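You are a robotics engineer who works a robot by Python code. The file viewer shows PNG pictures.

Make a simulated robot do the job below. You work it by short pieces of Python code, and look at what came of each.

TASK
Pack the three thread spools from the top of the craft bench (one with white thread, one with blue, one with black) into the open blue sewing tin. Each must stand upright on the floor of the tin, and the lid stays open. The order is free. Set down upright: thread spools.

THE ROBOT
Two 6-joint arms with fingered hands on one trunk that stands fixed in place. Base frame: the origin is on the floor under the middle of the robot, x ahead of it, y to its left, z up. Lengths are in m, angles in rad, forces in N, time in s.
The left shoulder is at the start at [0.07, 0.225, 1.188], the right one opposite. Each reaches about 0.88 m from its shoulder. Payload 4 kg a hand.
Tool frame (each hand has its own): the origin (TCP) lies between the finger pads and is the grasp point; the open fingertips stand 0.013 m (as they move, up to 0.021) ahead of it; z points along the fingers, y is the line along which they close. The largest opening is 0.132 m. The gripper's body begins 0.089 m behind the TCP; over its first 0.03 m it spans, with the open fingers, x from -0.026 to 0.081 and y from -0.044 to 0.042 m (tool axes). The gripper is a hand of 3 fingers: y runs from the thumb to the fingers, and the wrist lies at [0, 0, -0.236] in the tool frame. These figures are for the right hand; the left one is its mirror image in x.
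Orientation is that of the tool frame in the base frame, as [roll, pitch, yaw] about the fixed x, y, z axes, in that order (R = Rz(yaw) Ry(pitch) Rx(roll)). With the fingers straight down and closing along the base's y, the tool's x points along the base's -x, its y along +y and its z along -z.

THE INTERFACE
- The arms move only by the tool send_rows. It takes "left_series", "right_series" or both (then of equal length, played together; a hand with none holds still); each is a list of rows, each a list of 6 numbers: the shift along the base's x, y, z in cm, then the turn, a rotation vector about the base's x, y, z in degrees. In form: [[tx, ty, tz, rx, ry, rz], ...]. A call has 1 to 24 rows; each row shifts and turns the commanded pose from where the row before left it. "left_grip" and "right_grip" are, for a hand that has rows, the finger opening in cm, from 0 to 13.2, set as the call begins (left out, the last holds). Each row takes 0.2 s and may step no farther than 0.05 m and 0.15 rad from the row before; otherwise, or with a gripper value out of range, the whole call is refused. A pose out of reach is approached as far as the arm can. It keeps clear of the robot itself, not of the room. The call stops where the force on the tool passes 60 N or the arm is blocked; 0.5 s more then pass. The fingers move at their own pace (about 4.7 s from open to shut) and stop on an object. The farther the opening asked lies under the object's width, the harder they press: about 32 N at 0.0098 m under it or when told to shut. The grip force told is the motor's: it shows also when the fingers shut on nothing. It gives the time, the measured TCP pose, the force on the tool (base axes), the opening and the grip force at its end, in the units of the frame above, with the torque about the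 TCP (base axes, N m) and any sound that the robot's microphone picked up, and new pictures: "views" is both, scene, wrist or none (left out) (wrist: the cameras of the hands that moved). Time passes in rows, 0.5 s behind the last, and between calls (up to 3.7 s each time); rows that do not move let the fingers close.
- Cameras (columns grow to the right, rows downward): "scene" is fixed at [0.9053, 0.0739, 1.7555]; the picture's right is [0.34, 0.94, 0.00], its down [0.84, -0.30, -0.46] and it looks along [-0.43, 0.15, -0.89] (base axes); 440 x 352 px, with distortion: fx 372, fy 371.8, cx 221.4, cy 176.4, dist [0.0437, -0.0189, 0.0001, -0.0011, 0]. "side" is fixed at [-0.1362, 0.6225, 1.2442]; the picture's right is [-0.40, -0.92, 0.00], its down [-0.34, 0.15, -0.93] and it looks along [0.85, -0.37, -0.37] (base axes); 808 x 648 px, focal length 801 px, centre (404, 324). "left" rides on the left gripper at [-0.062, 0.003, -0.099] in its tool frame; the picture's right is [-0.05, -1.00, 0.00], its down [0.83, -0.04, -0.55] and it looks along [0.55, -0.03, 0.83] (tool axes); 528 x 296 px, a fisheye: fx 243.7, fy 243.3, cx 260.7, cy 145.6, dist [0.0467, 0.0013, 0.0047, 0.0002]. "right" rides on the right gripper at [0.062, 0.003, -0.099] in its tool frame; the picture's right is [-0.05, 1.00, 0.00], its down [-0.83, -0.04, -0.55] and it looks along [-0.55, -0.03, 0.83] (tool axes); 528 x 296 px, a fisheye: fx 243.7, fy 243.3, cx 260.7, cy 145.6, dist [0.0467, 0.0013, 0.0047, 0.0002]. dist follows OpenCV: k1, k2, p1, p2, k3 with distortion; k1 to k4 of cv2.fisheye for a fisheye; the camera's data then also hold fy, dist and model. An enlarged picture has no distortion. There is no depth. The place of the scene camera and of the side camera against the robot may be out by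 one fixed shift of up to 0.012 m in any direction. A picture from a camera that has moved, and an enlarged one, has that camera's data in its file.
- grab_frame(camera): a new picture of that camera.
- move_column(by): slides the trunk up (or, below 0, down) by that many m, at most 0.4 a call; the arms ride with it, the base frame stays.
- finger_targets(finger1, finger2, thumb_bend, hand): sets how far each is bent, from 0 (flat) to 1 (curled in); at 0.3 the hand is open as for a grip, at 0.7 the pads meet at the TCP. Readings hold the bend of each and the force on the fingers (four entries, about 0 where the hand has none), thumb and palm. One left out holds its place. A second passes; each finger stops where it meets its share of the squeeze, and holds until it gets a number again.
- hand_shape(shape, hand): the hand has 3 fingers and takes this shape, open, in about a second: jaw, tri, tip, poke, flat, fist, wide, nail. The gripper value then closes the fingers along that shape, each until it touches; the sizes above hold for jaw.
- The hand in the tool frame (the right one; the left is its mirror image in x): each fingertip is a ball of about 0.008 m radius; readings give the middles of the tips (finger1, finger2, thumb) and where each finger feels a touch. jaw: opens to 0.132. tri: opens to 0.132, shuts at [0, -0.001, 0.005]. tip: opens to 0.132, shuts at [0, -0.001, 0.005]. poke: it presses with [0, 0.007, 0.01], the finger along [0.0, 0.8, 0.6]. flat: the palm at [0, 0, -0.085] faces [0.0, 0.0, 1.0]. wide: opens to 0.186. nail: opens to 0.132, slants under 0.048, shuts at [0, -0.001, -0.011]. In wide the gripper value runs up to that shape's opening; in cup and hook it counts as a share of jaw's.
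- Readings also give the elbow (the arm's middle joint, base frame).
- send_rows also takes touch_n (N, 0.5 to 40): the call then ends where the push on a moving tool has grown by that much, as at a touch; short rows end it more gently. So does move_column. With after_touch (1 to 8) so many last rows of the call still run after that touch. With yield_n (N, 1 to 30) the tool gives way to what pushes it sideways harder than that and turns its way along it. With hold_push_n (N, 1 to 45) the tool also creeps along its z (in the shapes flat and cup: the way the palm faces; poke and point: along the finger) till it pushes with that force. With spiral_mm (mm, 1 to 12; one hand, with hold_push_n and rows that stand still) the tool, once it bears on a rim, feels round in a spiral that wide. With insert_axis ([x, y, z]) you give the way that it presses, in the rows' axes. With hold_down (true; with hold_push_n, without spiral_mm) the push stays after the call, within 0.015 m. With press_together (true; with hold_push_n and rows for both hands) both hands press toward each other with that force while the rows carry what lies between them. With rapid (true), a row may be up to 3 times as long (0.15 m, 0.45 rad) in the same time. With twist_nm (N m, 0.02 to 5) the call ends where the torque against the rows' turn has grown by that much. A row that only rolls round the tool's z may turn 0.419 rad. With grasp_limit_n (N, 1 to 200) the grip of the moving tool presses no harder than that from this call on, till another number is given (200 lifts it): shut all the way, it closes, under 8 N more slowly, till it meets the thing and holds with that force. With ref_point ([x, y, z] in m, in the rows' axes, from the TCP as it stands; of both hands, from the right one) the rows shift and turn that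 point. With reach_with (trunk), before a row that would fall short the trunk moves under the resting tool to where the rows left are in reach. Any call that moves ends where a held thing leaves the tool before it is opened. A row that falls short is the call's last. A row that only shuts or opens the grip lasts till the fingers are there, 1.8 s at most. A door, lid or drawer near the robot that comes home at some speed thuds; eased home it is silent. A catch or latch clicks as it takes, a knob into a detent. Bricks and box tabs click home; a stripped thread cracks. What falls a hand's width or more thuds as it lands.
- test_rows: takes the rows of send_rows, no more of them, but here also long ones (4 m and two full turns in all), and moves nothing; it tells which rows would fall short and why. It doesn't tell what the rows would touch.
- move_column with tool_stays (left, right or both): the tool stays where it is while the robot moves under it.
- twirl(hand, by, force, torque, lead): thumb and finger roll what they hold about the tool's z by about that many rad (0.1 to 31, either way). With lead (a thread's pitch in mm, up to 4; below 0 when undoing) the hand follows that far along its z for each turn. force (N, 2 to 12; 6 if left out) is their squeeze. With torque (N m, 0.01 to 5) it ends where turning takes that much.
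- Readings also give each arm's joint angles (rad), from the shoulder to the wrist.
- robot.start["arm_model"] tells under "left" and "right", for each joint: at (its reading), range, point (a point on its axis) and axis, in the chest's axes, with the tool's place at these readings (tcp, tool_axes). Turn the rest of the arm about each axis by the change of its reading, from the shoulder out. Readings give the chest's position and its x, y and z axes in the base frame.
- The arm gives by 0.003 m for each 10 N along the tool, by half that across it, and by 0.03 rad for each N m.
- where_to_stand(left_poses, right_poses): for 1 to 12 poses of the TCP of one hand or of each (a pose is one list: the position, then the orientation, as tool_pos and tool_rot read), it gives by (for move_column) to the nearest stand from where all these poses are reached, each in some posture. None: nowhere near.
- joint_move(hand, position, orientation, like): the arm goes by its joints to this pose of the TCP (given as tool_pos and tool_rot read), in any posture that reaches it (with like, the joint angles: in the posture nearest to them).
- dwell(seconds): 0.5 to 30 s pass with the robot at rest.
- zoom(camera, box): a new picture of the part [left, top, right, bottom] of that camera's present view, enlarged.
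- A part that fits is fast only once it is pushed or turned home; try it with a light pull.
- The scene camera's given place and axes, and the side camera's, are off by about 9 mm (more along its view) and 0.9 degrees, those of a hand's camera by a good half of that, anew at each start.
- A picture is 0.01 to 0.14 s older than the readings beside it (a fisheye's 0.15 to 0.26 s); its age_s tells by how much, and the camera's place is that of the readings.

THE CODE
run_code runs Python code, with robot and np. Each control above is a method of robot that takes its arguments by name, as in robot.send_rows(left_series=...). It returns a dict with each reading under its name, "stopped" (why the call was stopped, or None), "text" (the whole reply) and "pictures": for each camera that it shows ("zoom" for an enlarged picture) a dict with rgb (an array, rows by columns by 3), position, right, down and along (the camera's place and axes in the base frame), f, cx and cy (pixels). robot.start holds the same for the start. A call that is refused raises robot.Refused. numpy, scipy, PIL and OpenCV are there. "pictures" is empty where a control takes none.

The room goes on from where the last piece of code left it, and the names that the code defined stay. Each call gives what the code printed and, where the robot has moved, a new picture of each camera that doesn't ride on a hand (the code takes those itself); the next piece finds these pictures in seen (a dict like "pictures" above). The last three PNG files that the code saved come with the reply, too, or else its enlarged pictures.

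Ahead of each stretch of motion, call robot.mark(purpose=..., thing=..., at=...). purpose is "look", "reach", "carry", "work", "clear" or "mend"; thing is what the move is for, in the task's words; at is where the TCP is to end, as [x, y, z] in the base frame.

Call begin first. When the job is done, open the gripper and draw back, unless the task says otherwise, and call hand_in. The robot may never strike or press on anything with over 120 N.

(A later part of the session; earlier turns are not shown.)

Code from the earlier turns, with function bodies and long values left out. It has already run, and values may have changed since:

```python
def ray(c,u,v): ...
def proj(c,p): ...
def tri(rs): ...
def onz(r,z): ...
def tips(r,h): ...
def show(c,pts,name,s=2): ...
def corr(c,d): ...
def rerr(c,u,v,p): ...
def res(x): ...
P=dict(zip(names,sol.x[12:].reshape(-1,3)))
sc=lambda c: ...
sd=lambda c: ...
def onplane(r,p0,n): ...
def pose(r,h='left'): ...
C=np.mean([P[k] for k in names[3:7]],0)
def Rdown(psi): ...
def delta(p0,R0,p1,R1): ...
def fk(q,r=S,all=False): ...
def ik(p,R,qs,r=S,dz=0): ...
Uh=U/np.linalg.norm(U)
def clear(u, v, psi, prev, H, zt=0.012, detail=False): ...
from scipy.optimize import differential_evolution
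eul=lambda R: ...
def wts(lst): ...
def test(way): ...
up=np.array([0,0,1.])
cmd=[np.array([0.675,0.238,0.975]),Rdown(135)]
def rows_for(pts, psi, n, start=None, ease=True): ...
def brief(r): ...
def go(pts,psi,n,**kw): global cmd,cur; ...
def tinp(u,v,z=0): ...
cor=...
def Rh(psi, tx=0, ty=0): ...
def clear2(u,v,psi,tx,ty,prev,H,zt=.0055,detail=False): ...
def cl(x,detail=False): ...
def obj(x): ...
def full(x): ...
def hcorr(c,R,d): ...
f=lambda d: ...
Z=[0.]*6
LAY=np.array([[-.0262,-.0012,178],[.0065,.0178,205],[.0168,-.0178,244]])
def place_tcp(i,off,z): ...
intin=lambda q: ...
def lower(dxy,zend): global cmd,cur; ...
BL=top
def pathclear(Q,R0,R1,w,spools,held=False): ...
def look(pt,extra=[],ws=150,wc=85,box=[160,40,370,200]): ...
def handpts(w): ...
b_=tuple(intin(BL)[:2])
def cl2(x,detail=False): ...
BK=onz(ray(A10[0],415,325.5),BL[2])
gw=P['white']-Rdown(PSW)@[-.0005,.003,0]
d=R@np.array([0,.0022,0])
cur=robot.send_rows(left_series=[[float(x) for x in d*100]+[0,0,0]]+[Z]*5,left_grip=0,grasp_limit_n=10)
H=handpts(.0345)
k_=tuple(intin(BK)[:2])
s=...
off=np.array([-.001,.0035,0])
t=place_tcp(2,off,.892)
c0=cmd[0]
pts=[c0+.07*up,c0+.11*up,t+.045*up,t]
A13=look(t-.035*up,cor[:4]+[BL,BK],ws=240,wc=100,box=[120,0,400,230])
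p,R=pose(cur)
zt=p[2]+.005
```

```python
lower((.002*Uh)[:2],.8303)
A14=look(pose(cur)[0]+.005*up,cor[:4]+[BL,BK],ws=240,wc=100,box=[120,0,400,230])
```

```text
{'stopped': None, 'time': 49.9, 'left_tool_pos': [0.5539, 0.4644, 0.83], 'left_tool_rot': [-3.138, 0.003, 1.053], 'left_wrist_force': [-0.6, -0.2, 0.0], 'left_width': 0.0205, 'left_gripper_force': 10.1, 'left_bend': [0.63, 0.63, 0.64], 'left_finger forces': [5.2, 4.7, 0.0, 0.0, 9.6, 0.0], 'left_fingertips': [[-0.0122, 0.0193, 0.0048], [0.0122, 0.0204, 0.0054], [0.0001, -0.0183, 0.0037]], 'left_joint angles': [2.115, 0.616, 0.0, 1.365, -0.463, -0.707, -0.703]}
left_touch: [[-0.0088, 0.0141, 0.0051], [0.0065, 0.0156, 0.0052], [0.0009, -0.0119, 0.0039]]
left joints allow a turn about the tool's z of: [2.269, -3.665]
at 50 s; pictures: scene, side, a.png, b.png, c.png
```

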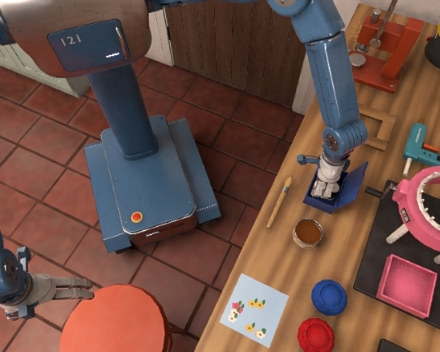

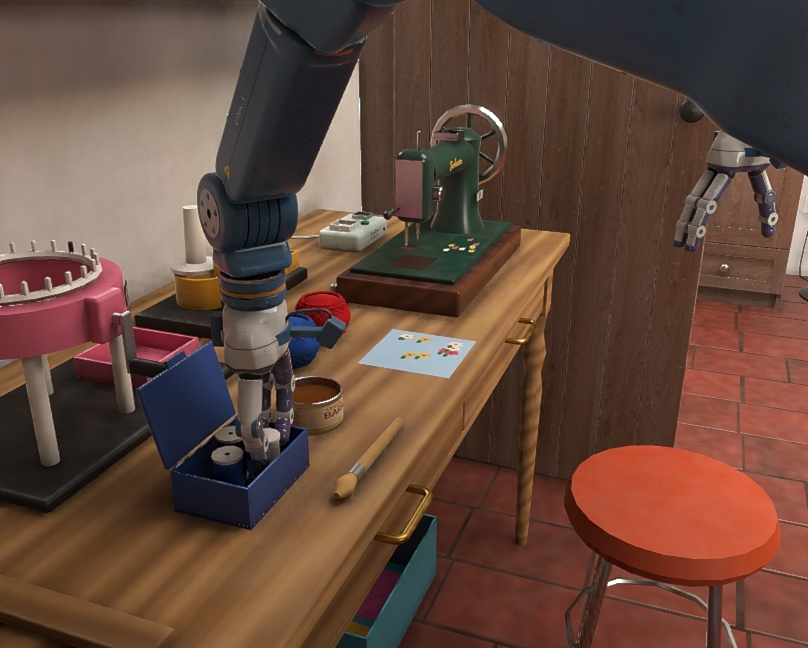

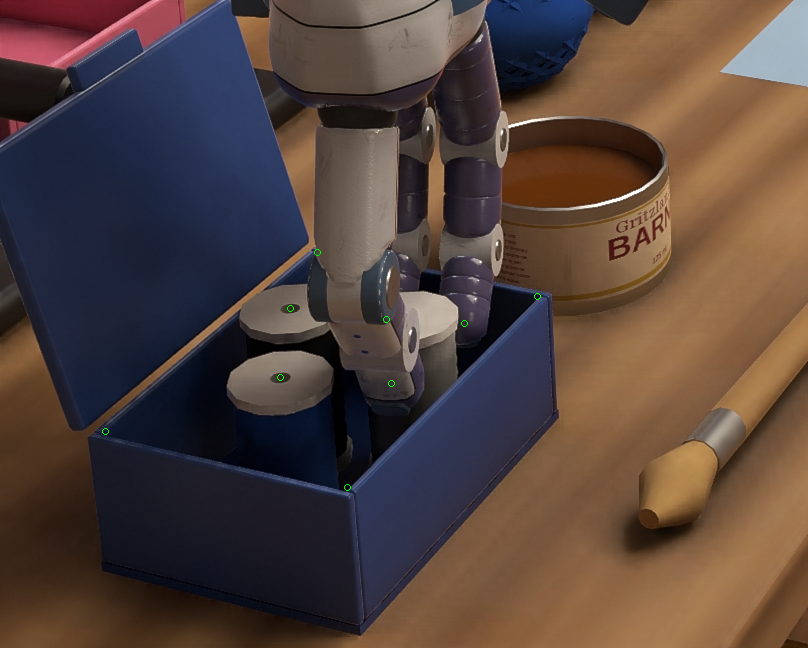

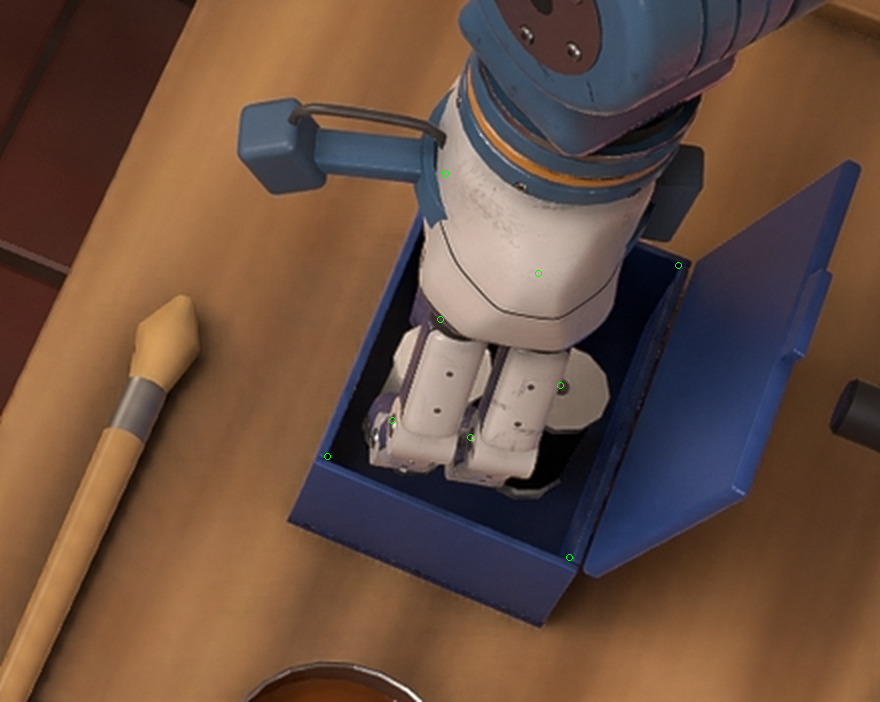

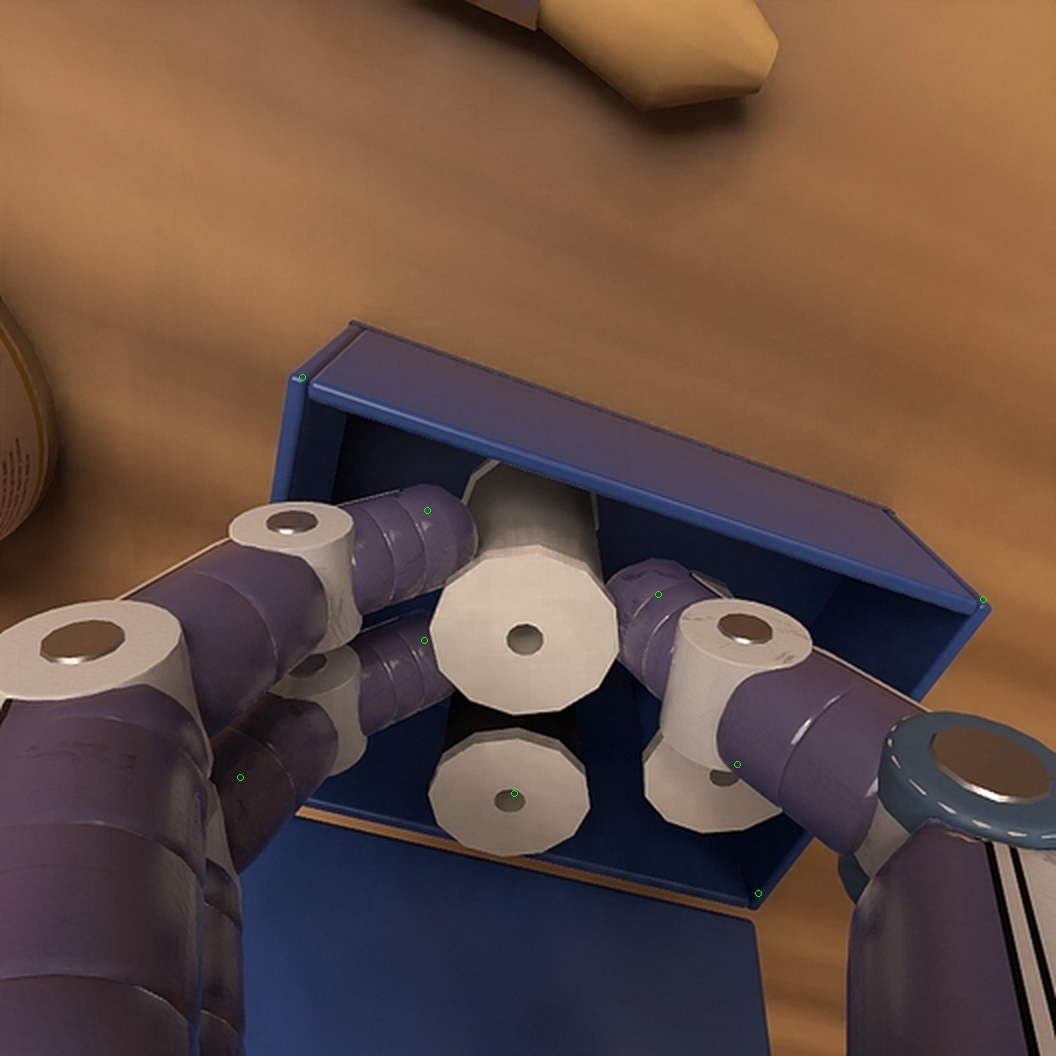

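```python
cur=robot.send_rows(left_series=[[0,0,-.05,0,0,0]]*3,touch_n=2.0);brief(cur)
cmd[0][2]=pose(cur)[0][2]
if cur['stopped'] or cur['left_wrist_force'][2]>1.3:
    p,R=pose(cur)
    robot.mark(purpose='clear',thing='white thread spool',at=[0.50,0.41,0.97])
    sh=R@np.array([0,.0012,0]);sh[2]=0
    cur=robot.send_rows(left_series=[[float(x) for x in sh*100]+[0,0,0],Z],left_grip=3.35);cmd[0]=cmd[0]+sh;brief(cur)
A15=look(pose(cur)[0]+.005*up,cor[:4]+[BL,BK],ws=240,wc=100,box=[160,40,370,200])
```

```text
{'stopped': "stopped in row 3 (left hand): the force on the tool changed by as much as was asked; the commanded pose now lies on the row's line, as far along as the tool got", 'time': 51.2, 'left_tool_pos': [0.5546, 0.4651, 0.8303], 'left_tool_rot': [-3.138, 0.005, 1.053], 'left_wrist_force': [0.4, 0.5, 0.6], 'left_width': 0.0206, 'left_gripper_force': 9.8, 'left_bend': [0.64, 0.63, 0.64], 'left_finger forces': [5.6, 5.0, 0.1, 0.1, 10.0, 0.0], 'left_fingertips': [[-0.0122, 0.0193, 0.0048], [0.0122, 0.0204, 0.0054], [0.0001, -0.0183, 0.0037]], 'left_joint angles': [2.114, 0.614, 0.0, 1.365, -0.459, -0.705, -0.703]}
left_touch: [[-0.0094, 0.0147, 0.0052], [0.0076, 0.0155, 0.0051], [0.001, -0.0118, 0.0037]]
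left joints allow a turn about the tool's z of: [2.269, -3.665]
stopped in row 3 (left hand): the force on the tool changed by as much as was asked; the commanded pose now lies on the row's line, as far along as the tool got
{'stopped': None, 'time': 52.1, 'left_tool_pos': [0.5555, 0.4646, 0.8288], 'left_tool_rot': [-3.138, 0.005, 1.053], 'left_wrist_force': [0.5, -0.7, -0.1], 'left_width': 0.0322, 'left_gripper_force': 0.1, 'left_bend': [0.6, 0.59, 0.61], 'left_finger forces': [0.1, 0.0, 0.0, 0.0, 0.1, 0.0], 'left_fingertips': [[-0.0118, 0.0248, 0.0048], [0.012, 0.0255, 0.006], [-0.0002, -0.0255, 0.0051]], 'left_joint angles': [2.11, 0.611, 0.0, 1.361, -0.454, -0.707, -0.707]}
left joints allow a turn about the tool's z of: [2.269, -3.665]
at 52 s; pictures: scene, side, a.png, b.png, c.png
```

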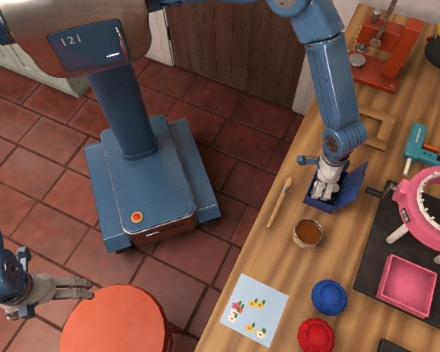

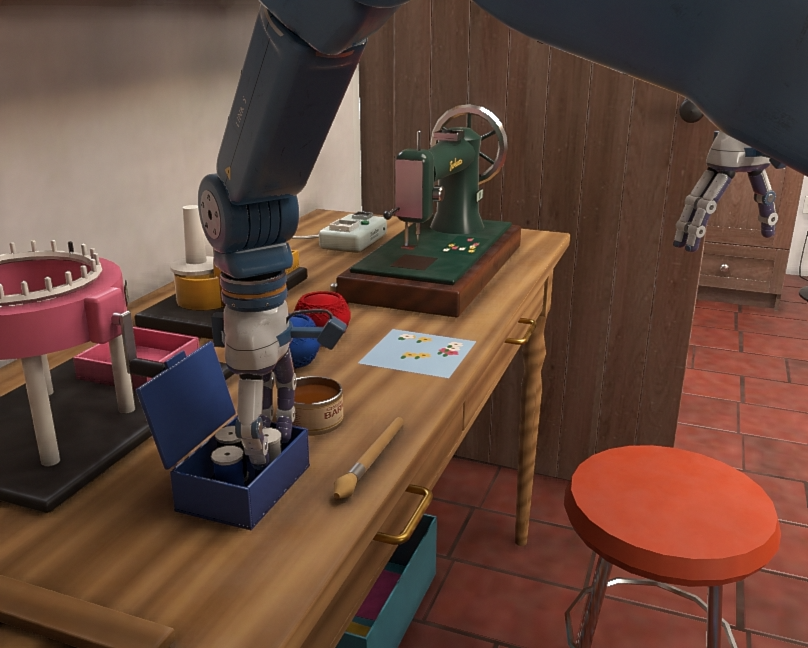

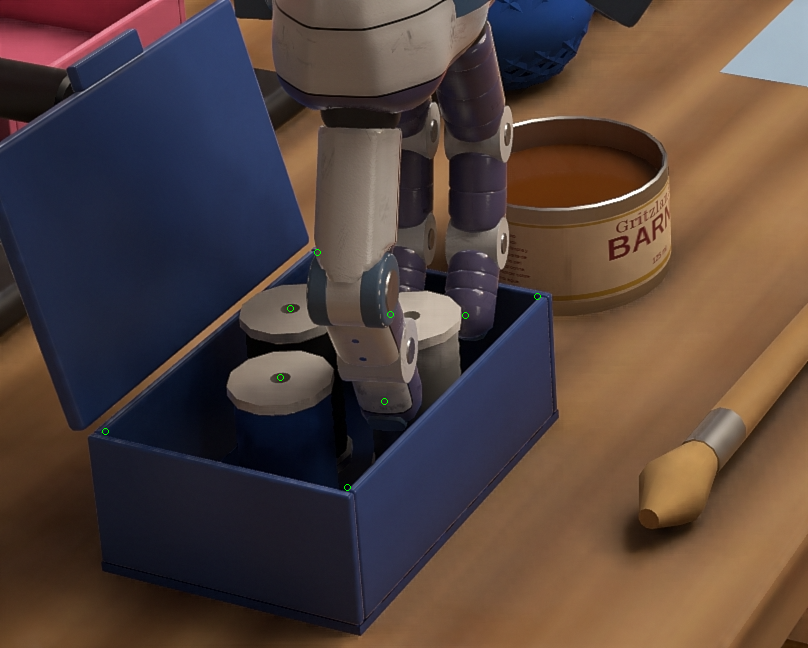

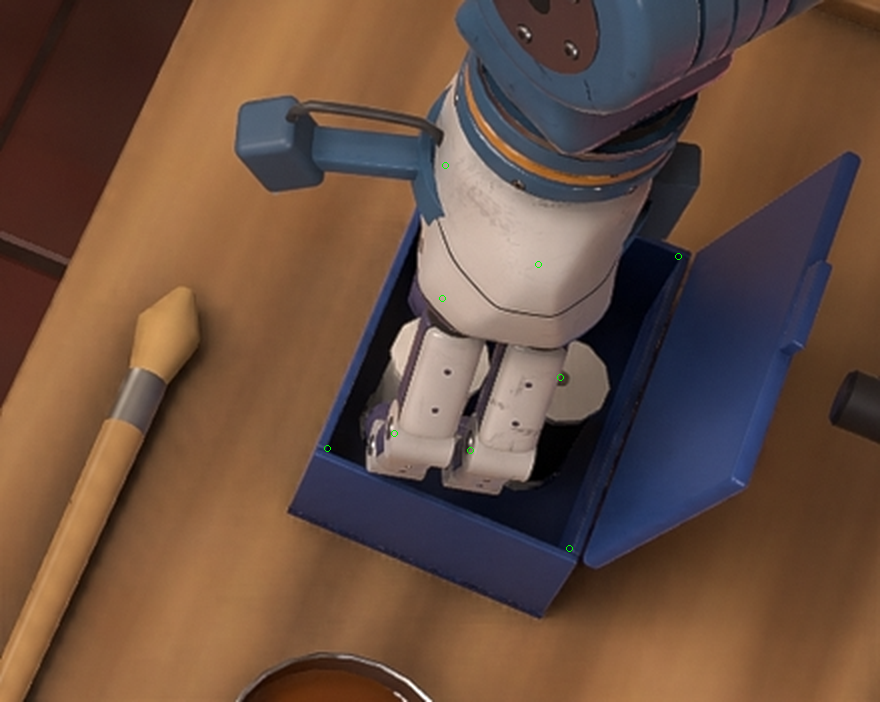

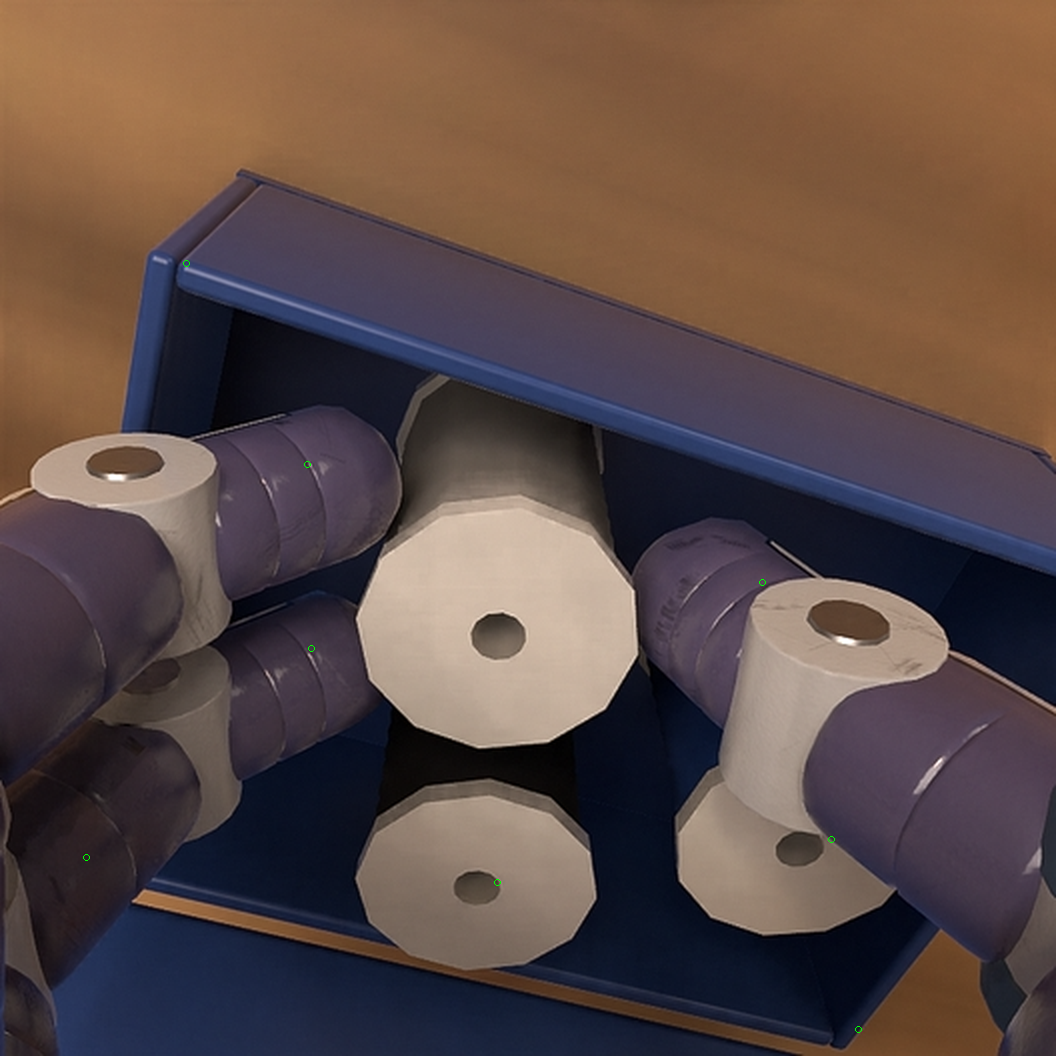

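```python
A15=look(pose(cur)[0]+.005*up,cor[:4]+[BL,BK],ws=160,wc=80,box=[160,40,370,200])
print(A15[2]['age_s'])
```

```text
0.226
at 52 s; pictures: a.png, b.png, c.png
```

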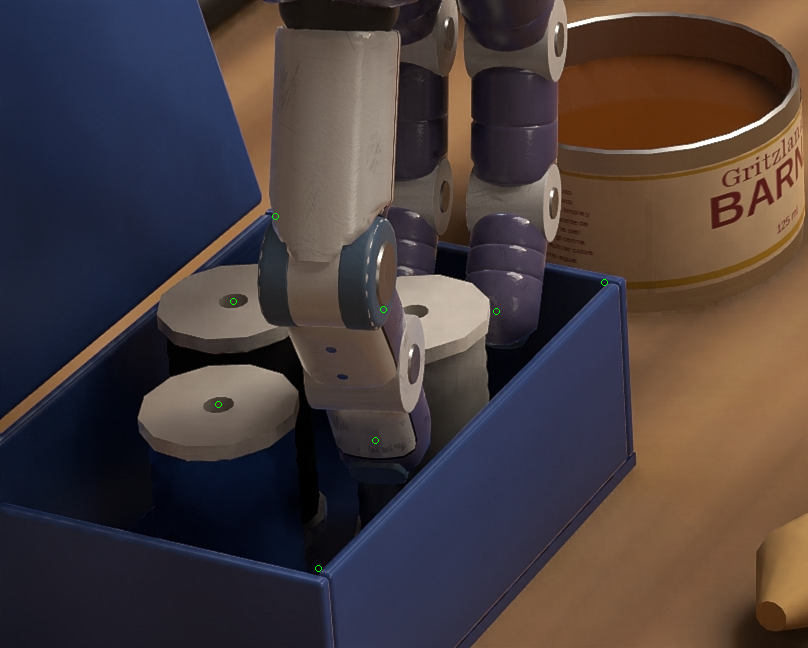

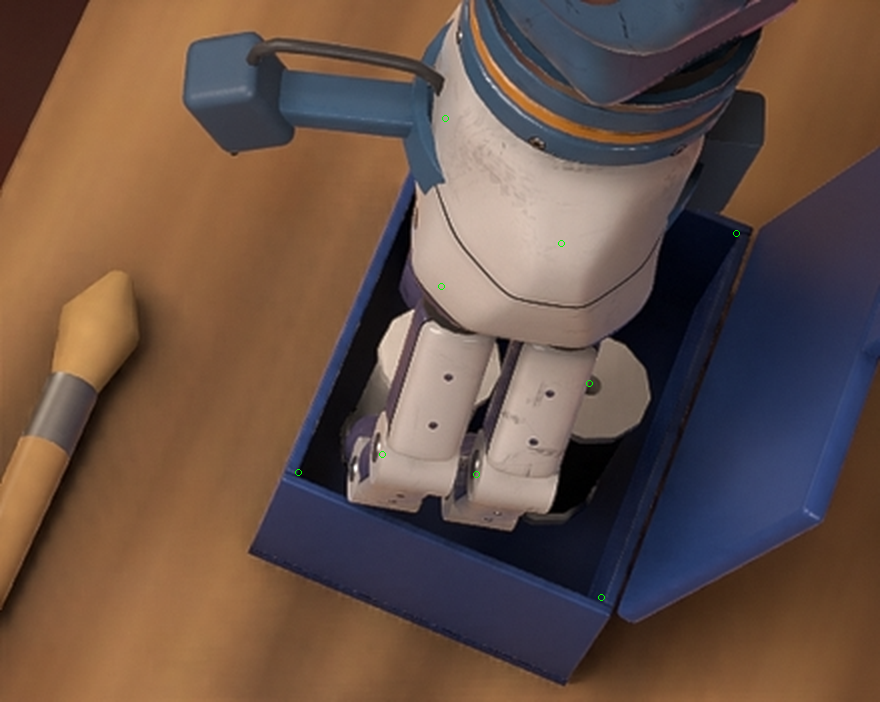

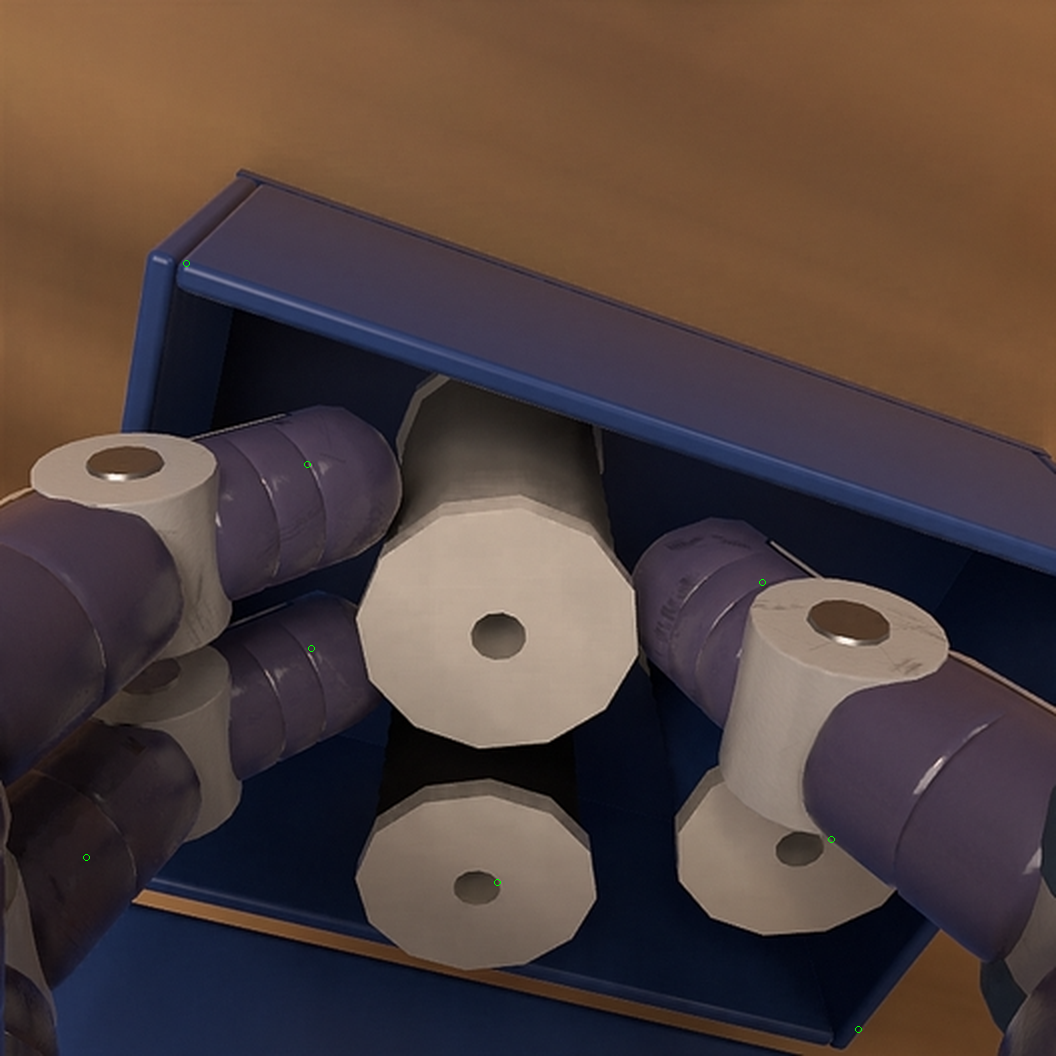

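```python
p,R=pose(cur)
WH=onz(ray(A15[0],415,311),BL[2]);print(intin(WH),R.T@(WH-p))
gaps=[np.linalg.norm((t_-s_)[:2])-rr-.0152 for s_ in(WH,BK,BL) for t_,rr in zip(tips(cur,'left'),(.0078,.0078,.009))];print(np.round(gaps,4))
if min(gaps)>.001:
    cur=robot.send_rows(left_series=[[0,0,z,0,0,0] for z in(.3,.5,.8,1.1)]);cmd[0]=cmd[0]+.026*up;brief(cur)
    e=np.array([0.50,0.41,0.97])
    if not cur['stopped']: go([cmd[0]+.06*up,e],float(LAY[2,2]),12,left_grip=13.2)
    F=look(C,cor[:4]+[BL,BK,WH],ws=200,wc=80,box=[150,60,450,290])
```

```text
[ 0.0165 -0.018   0.01  ] [-0.0017  0.002  -0.0076]
[0.0019 0.0041 0.0034 0.0291 0.0097 0.0209 0.0488 0.0402 0.0044]
{'stopped': None, 'time': 53.4, 'left_tool_pos': [0.5539, 0.4626, 0.8575], 'left_tool_rot': [-3.14, 0.003, 1.053], 'left_wrist_force': [-0.1, 0.0, 0.4], 'left_width': 0.0324, 'left_gripper_force': 0.0, 'left_bend': [0.6, 0.6, 0.6], 'left_finger forces': [0.0, 0.0, 0.0, 0.0, 0.0, 0.0], 'left_fingertips': [[-0.0118, 0.0248, 0.0048], [0.0119, 0.0252, 0.0066], [-0.0002, -0.0255, 0.0051]], 'left_joint angles': [2.19, 0.628, 0.0, 1.398, -0.508, -0.75, -0.67]}
left joints allow a turn about the tool's z of: [2.269, -3.665]
{'stopped': None, 'time': 56.0, 'left_tool_pos': [0.4995, 0.4106, 0.9704], 'left_tool_rot': [-3.139, 0.002, 1.055], 'left_wrist_force': [0.0, -0.2, 0.2], 'left_width': 0.132, 'left_gripper_force': 0.1, 'left_bend': [0.3, 0.3, 0.3], 'left_finger forces': [0.0, 0.1, 0.1, 0.0, 0.0, 0.1], 'left_fingertips': [[-0.0123, 0.074, 0.0054], [0.0123, 0.0738, 0.0051], [-0.0005, -0.0748, 0.0038]], 'left_joint angles': [2.656, 0.712, 0.0, 1.787, -0.813, -0.911, -0.337]}
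left joints allow a turn about the tool's z of: [2.443, -3.316]
aim [0.5  0.41 0.97]
at 56 s; pictures: scene, side, a.png, b.png, c.png
```

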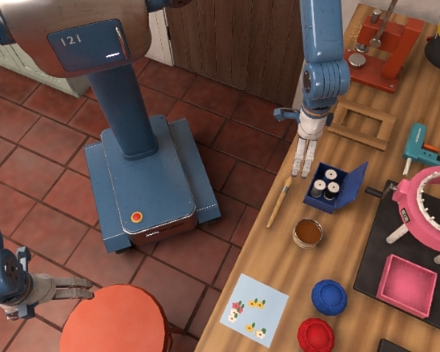

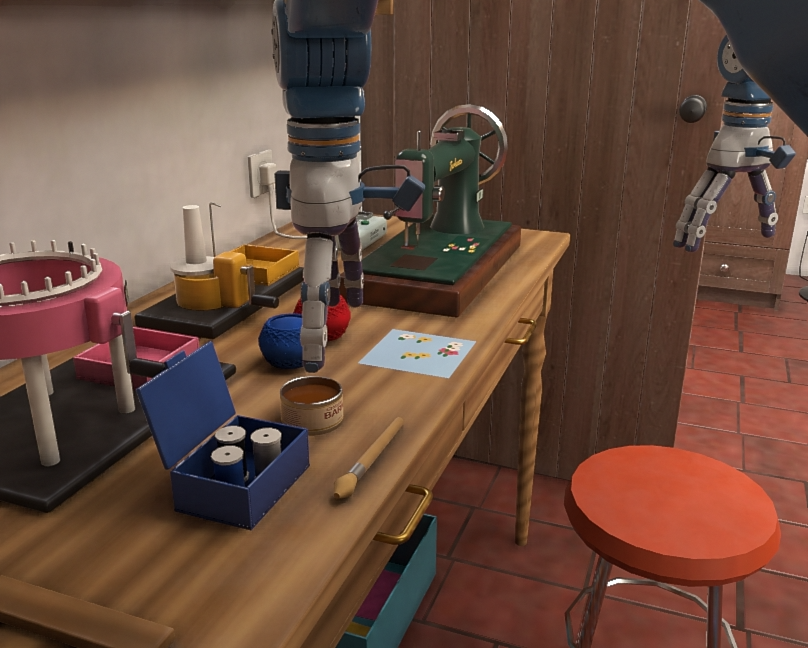

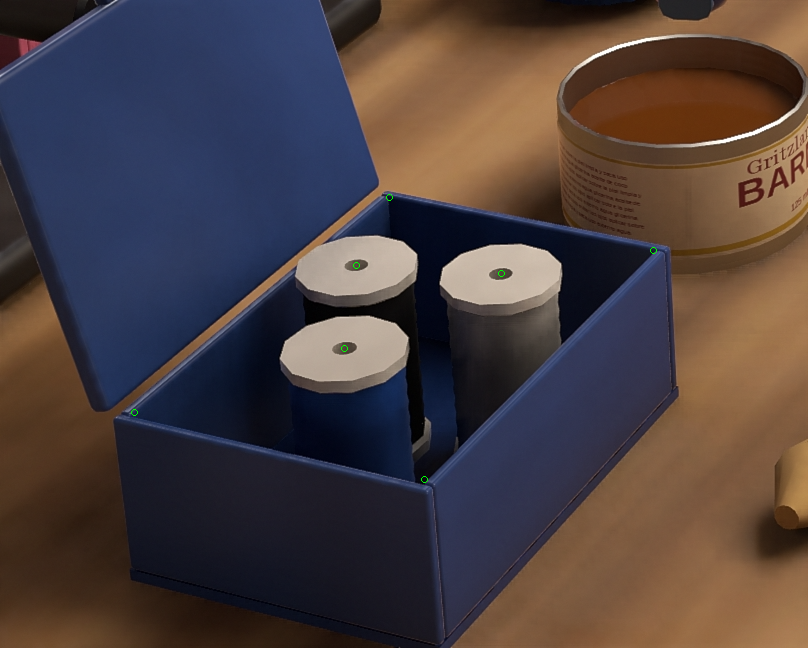

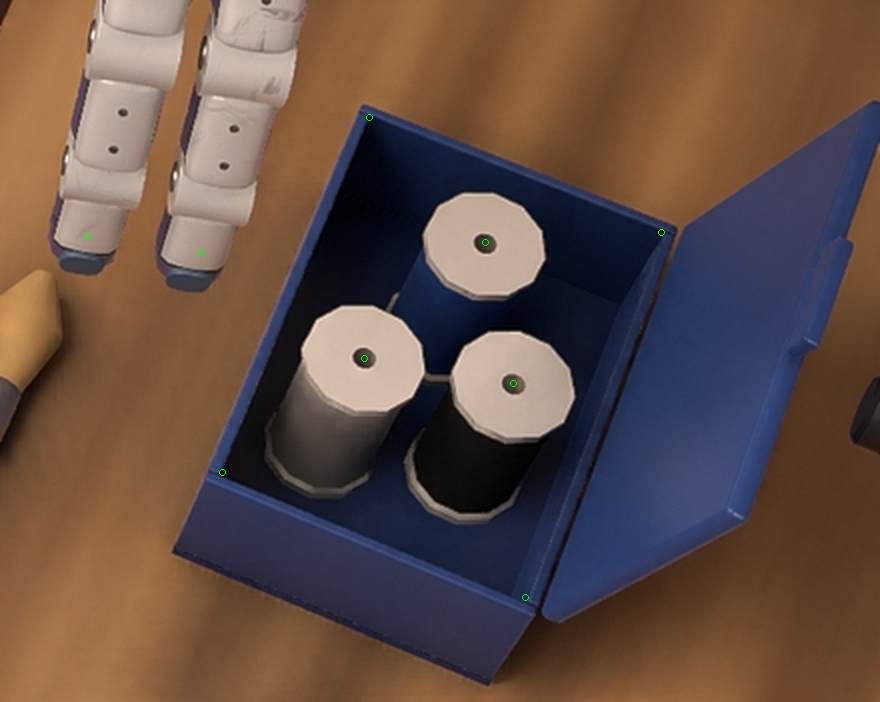

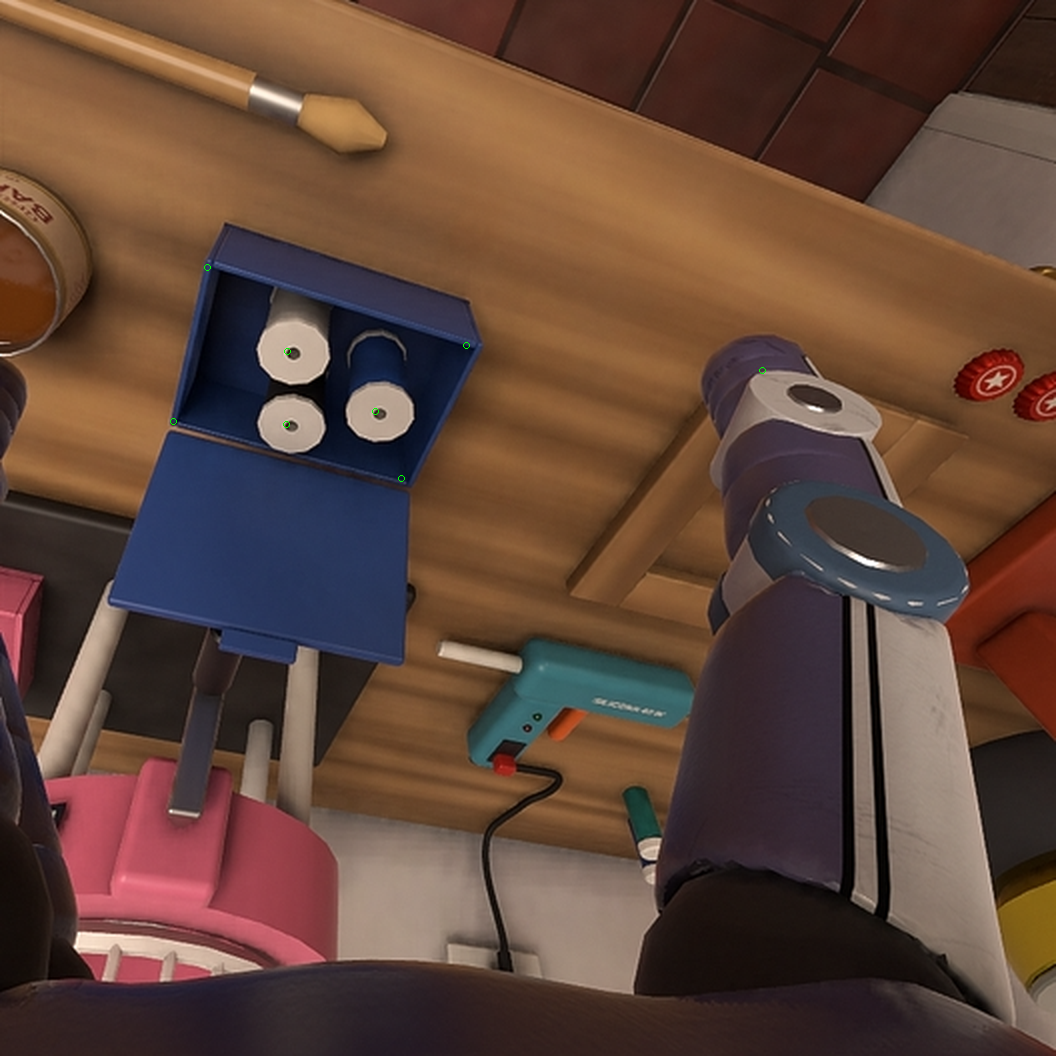

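Request:
hand_in()

```text
Handed in.
```

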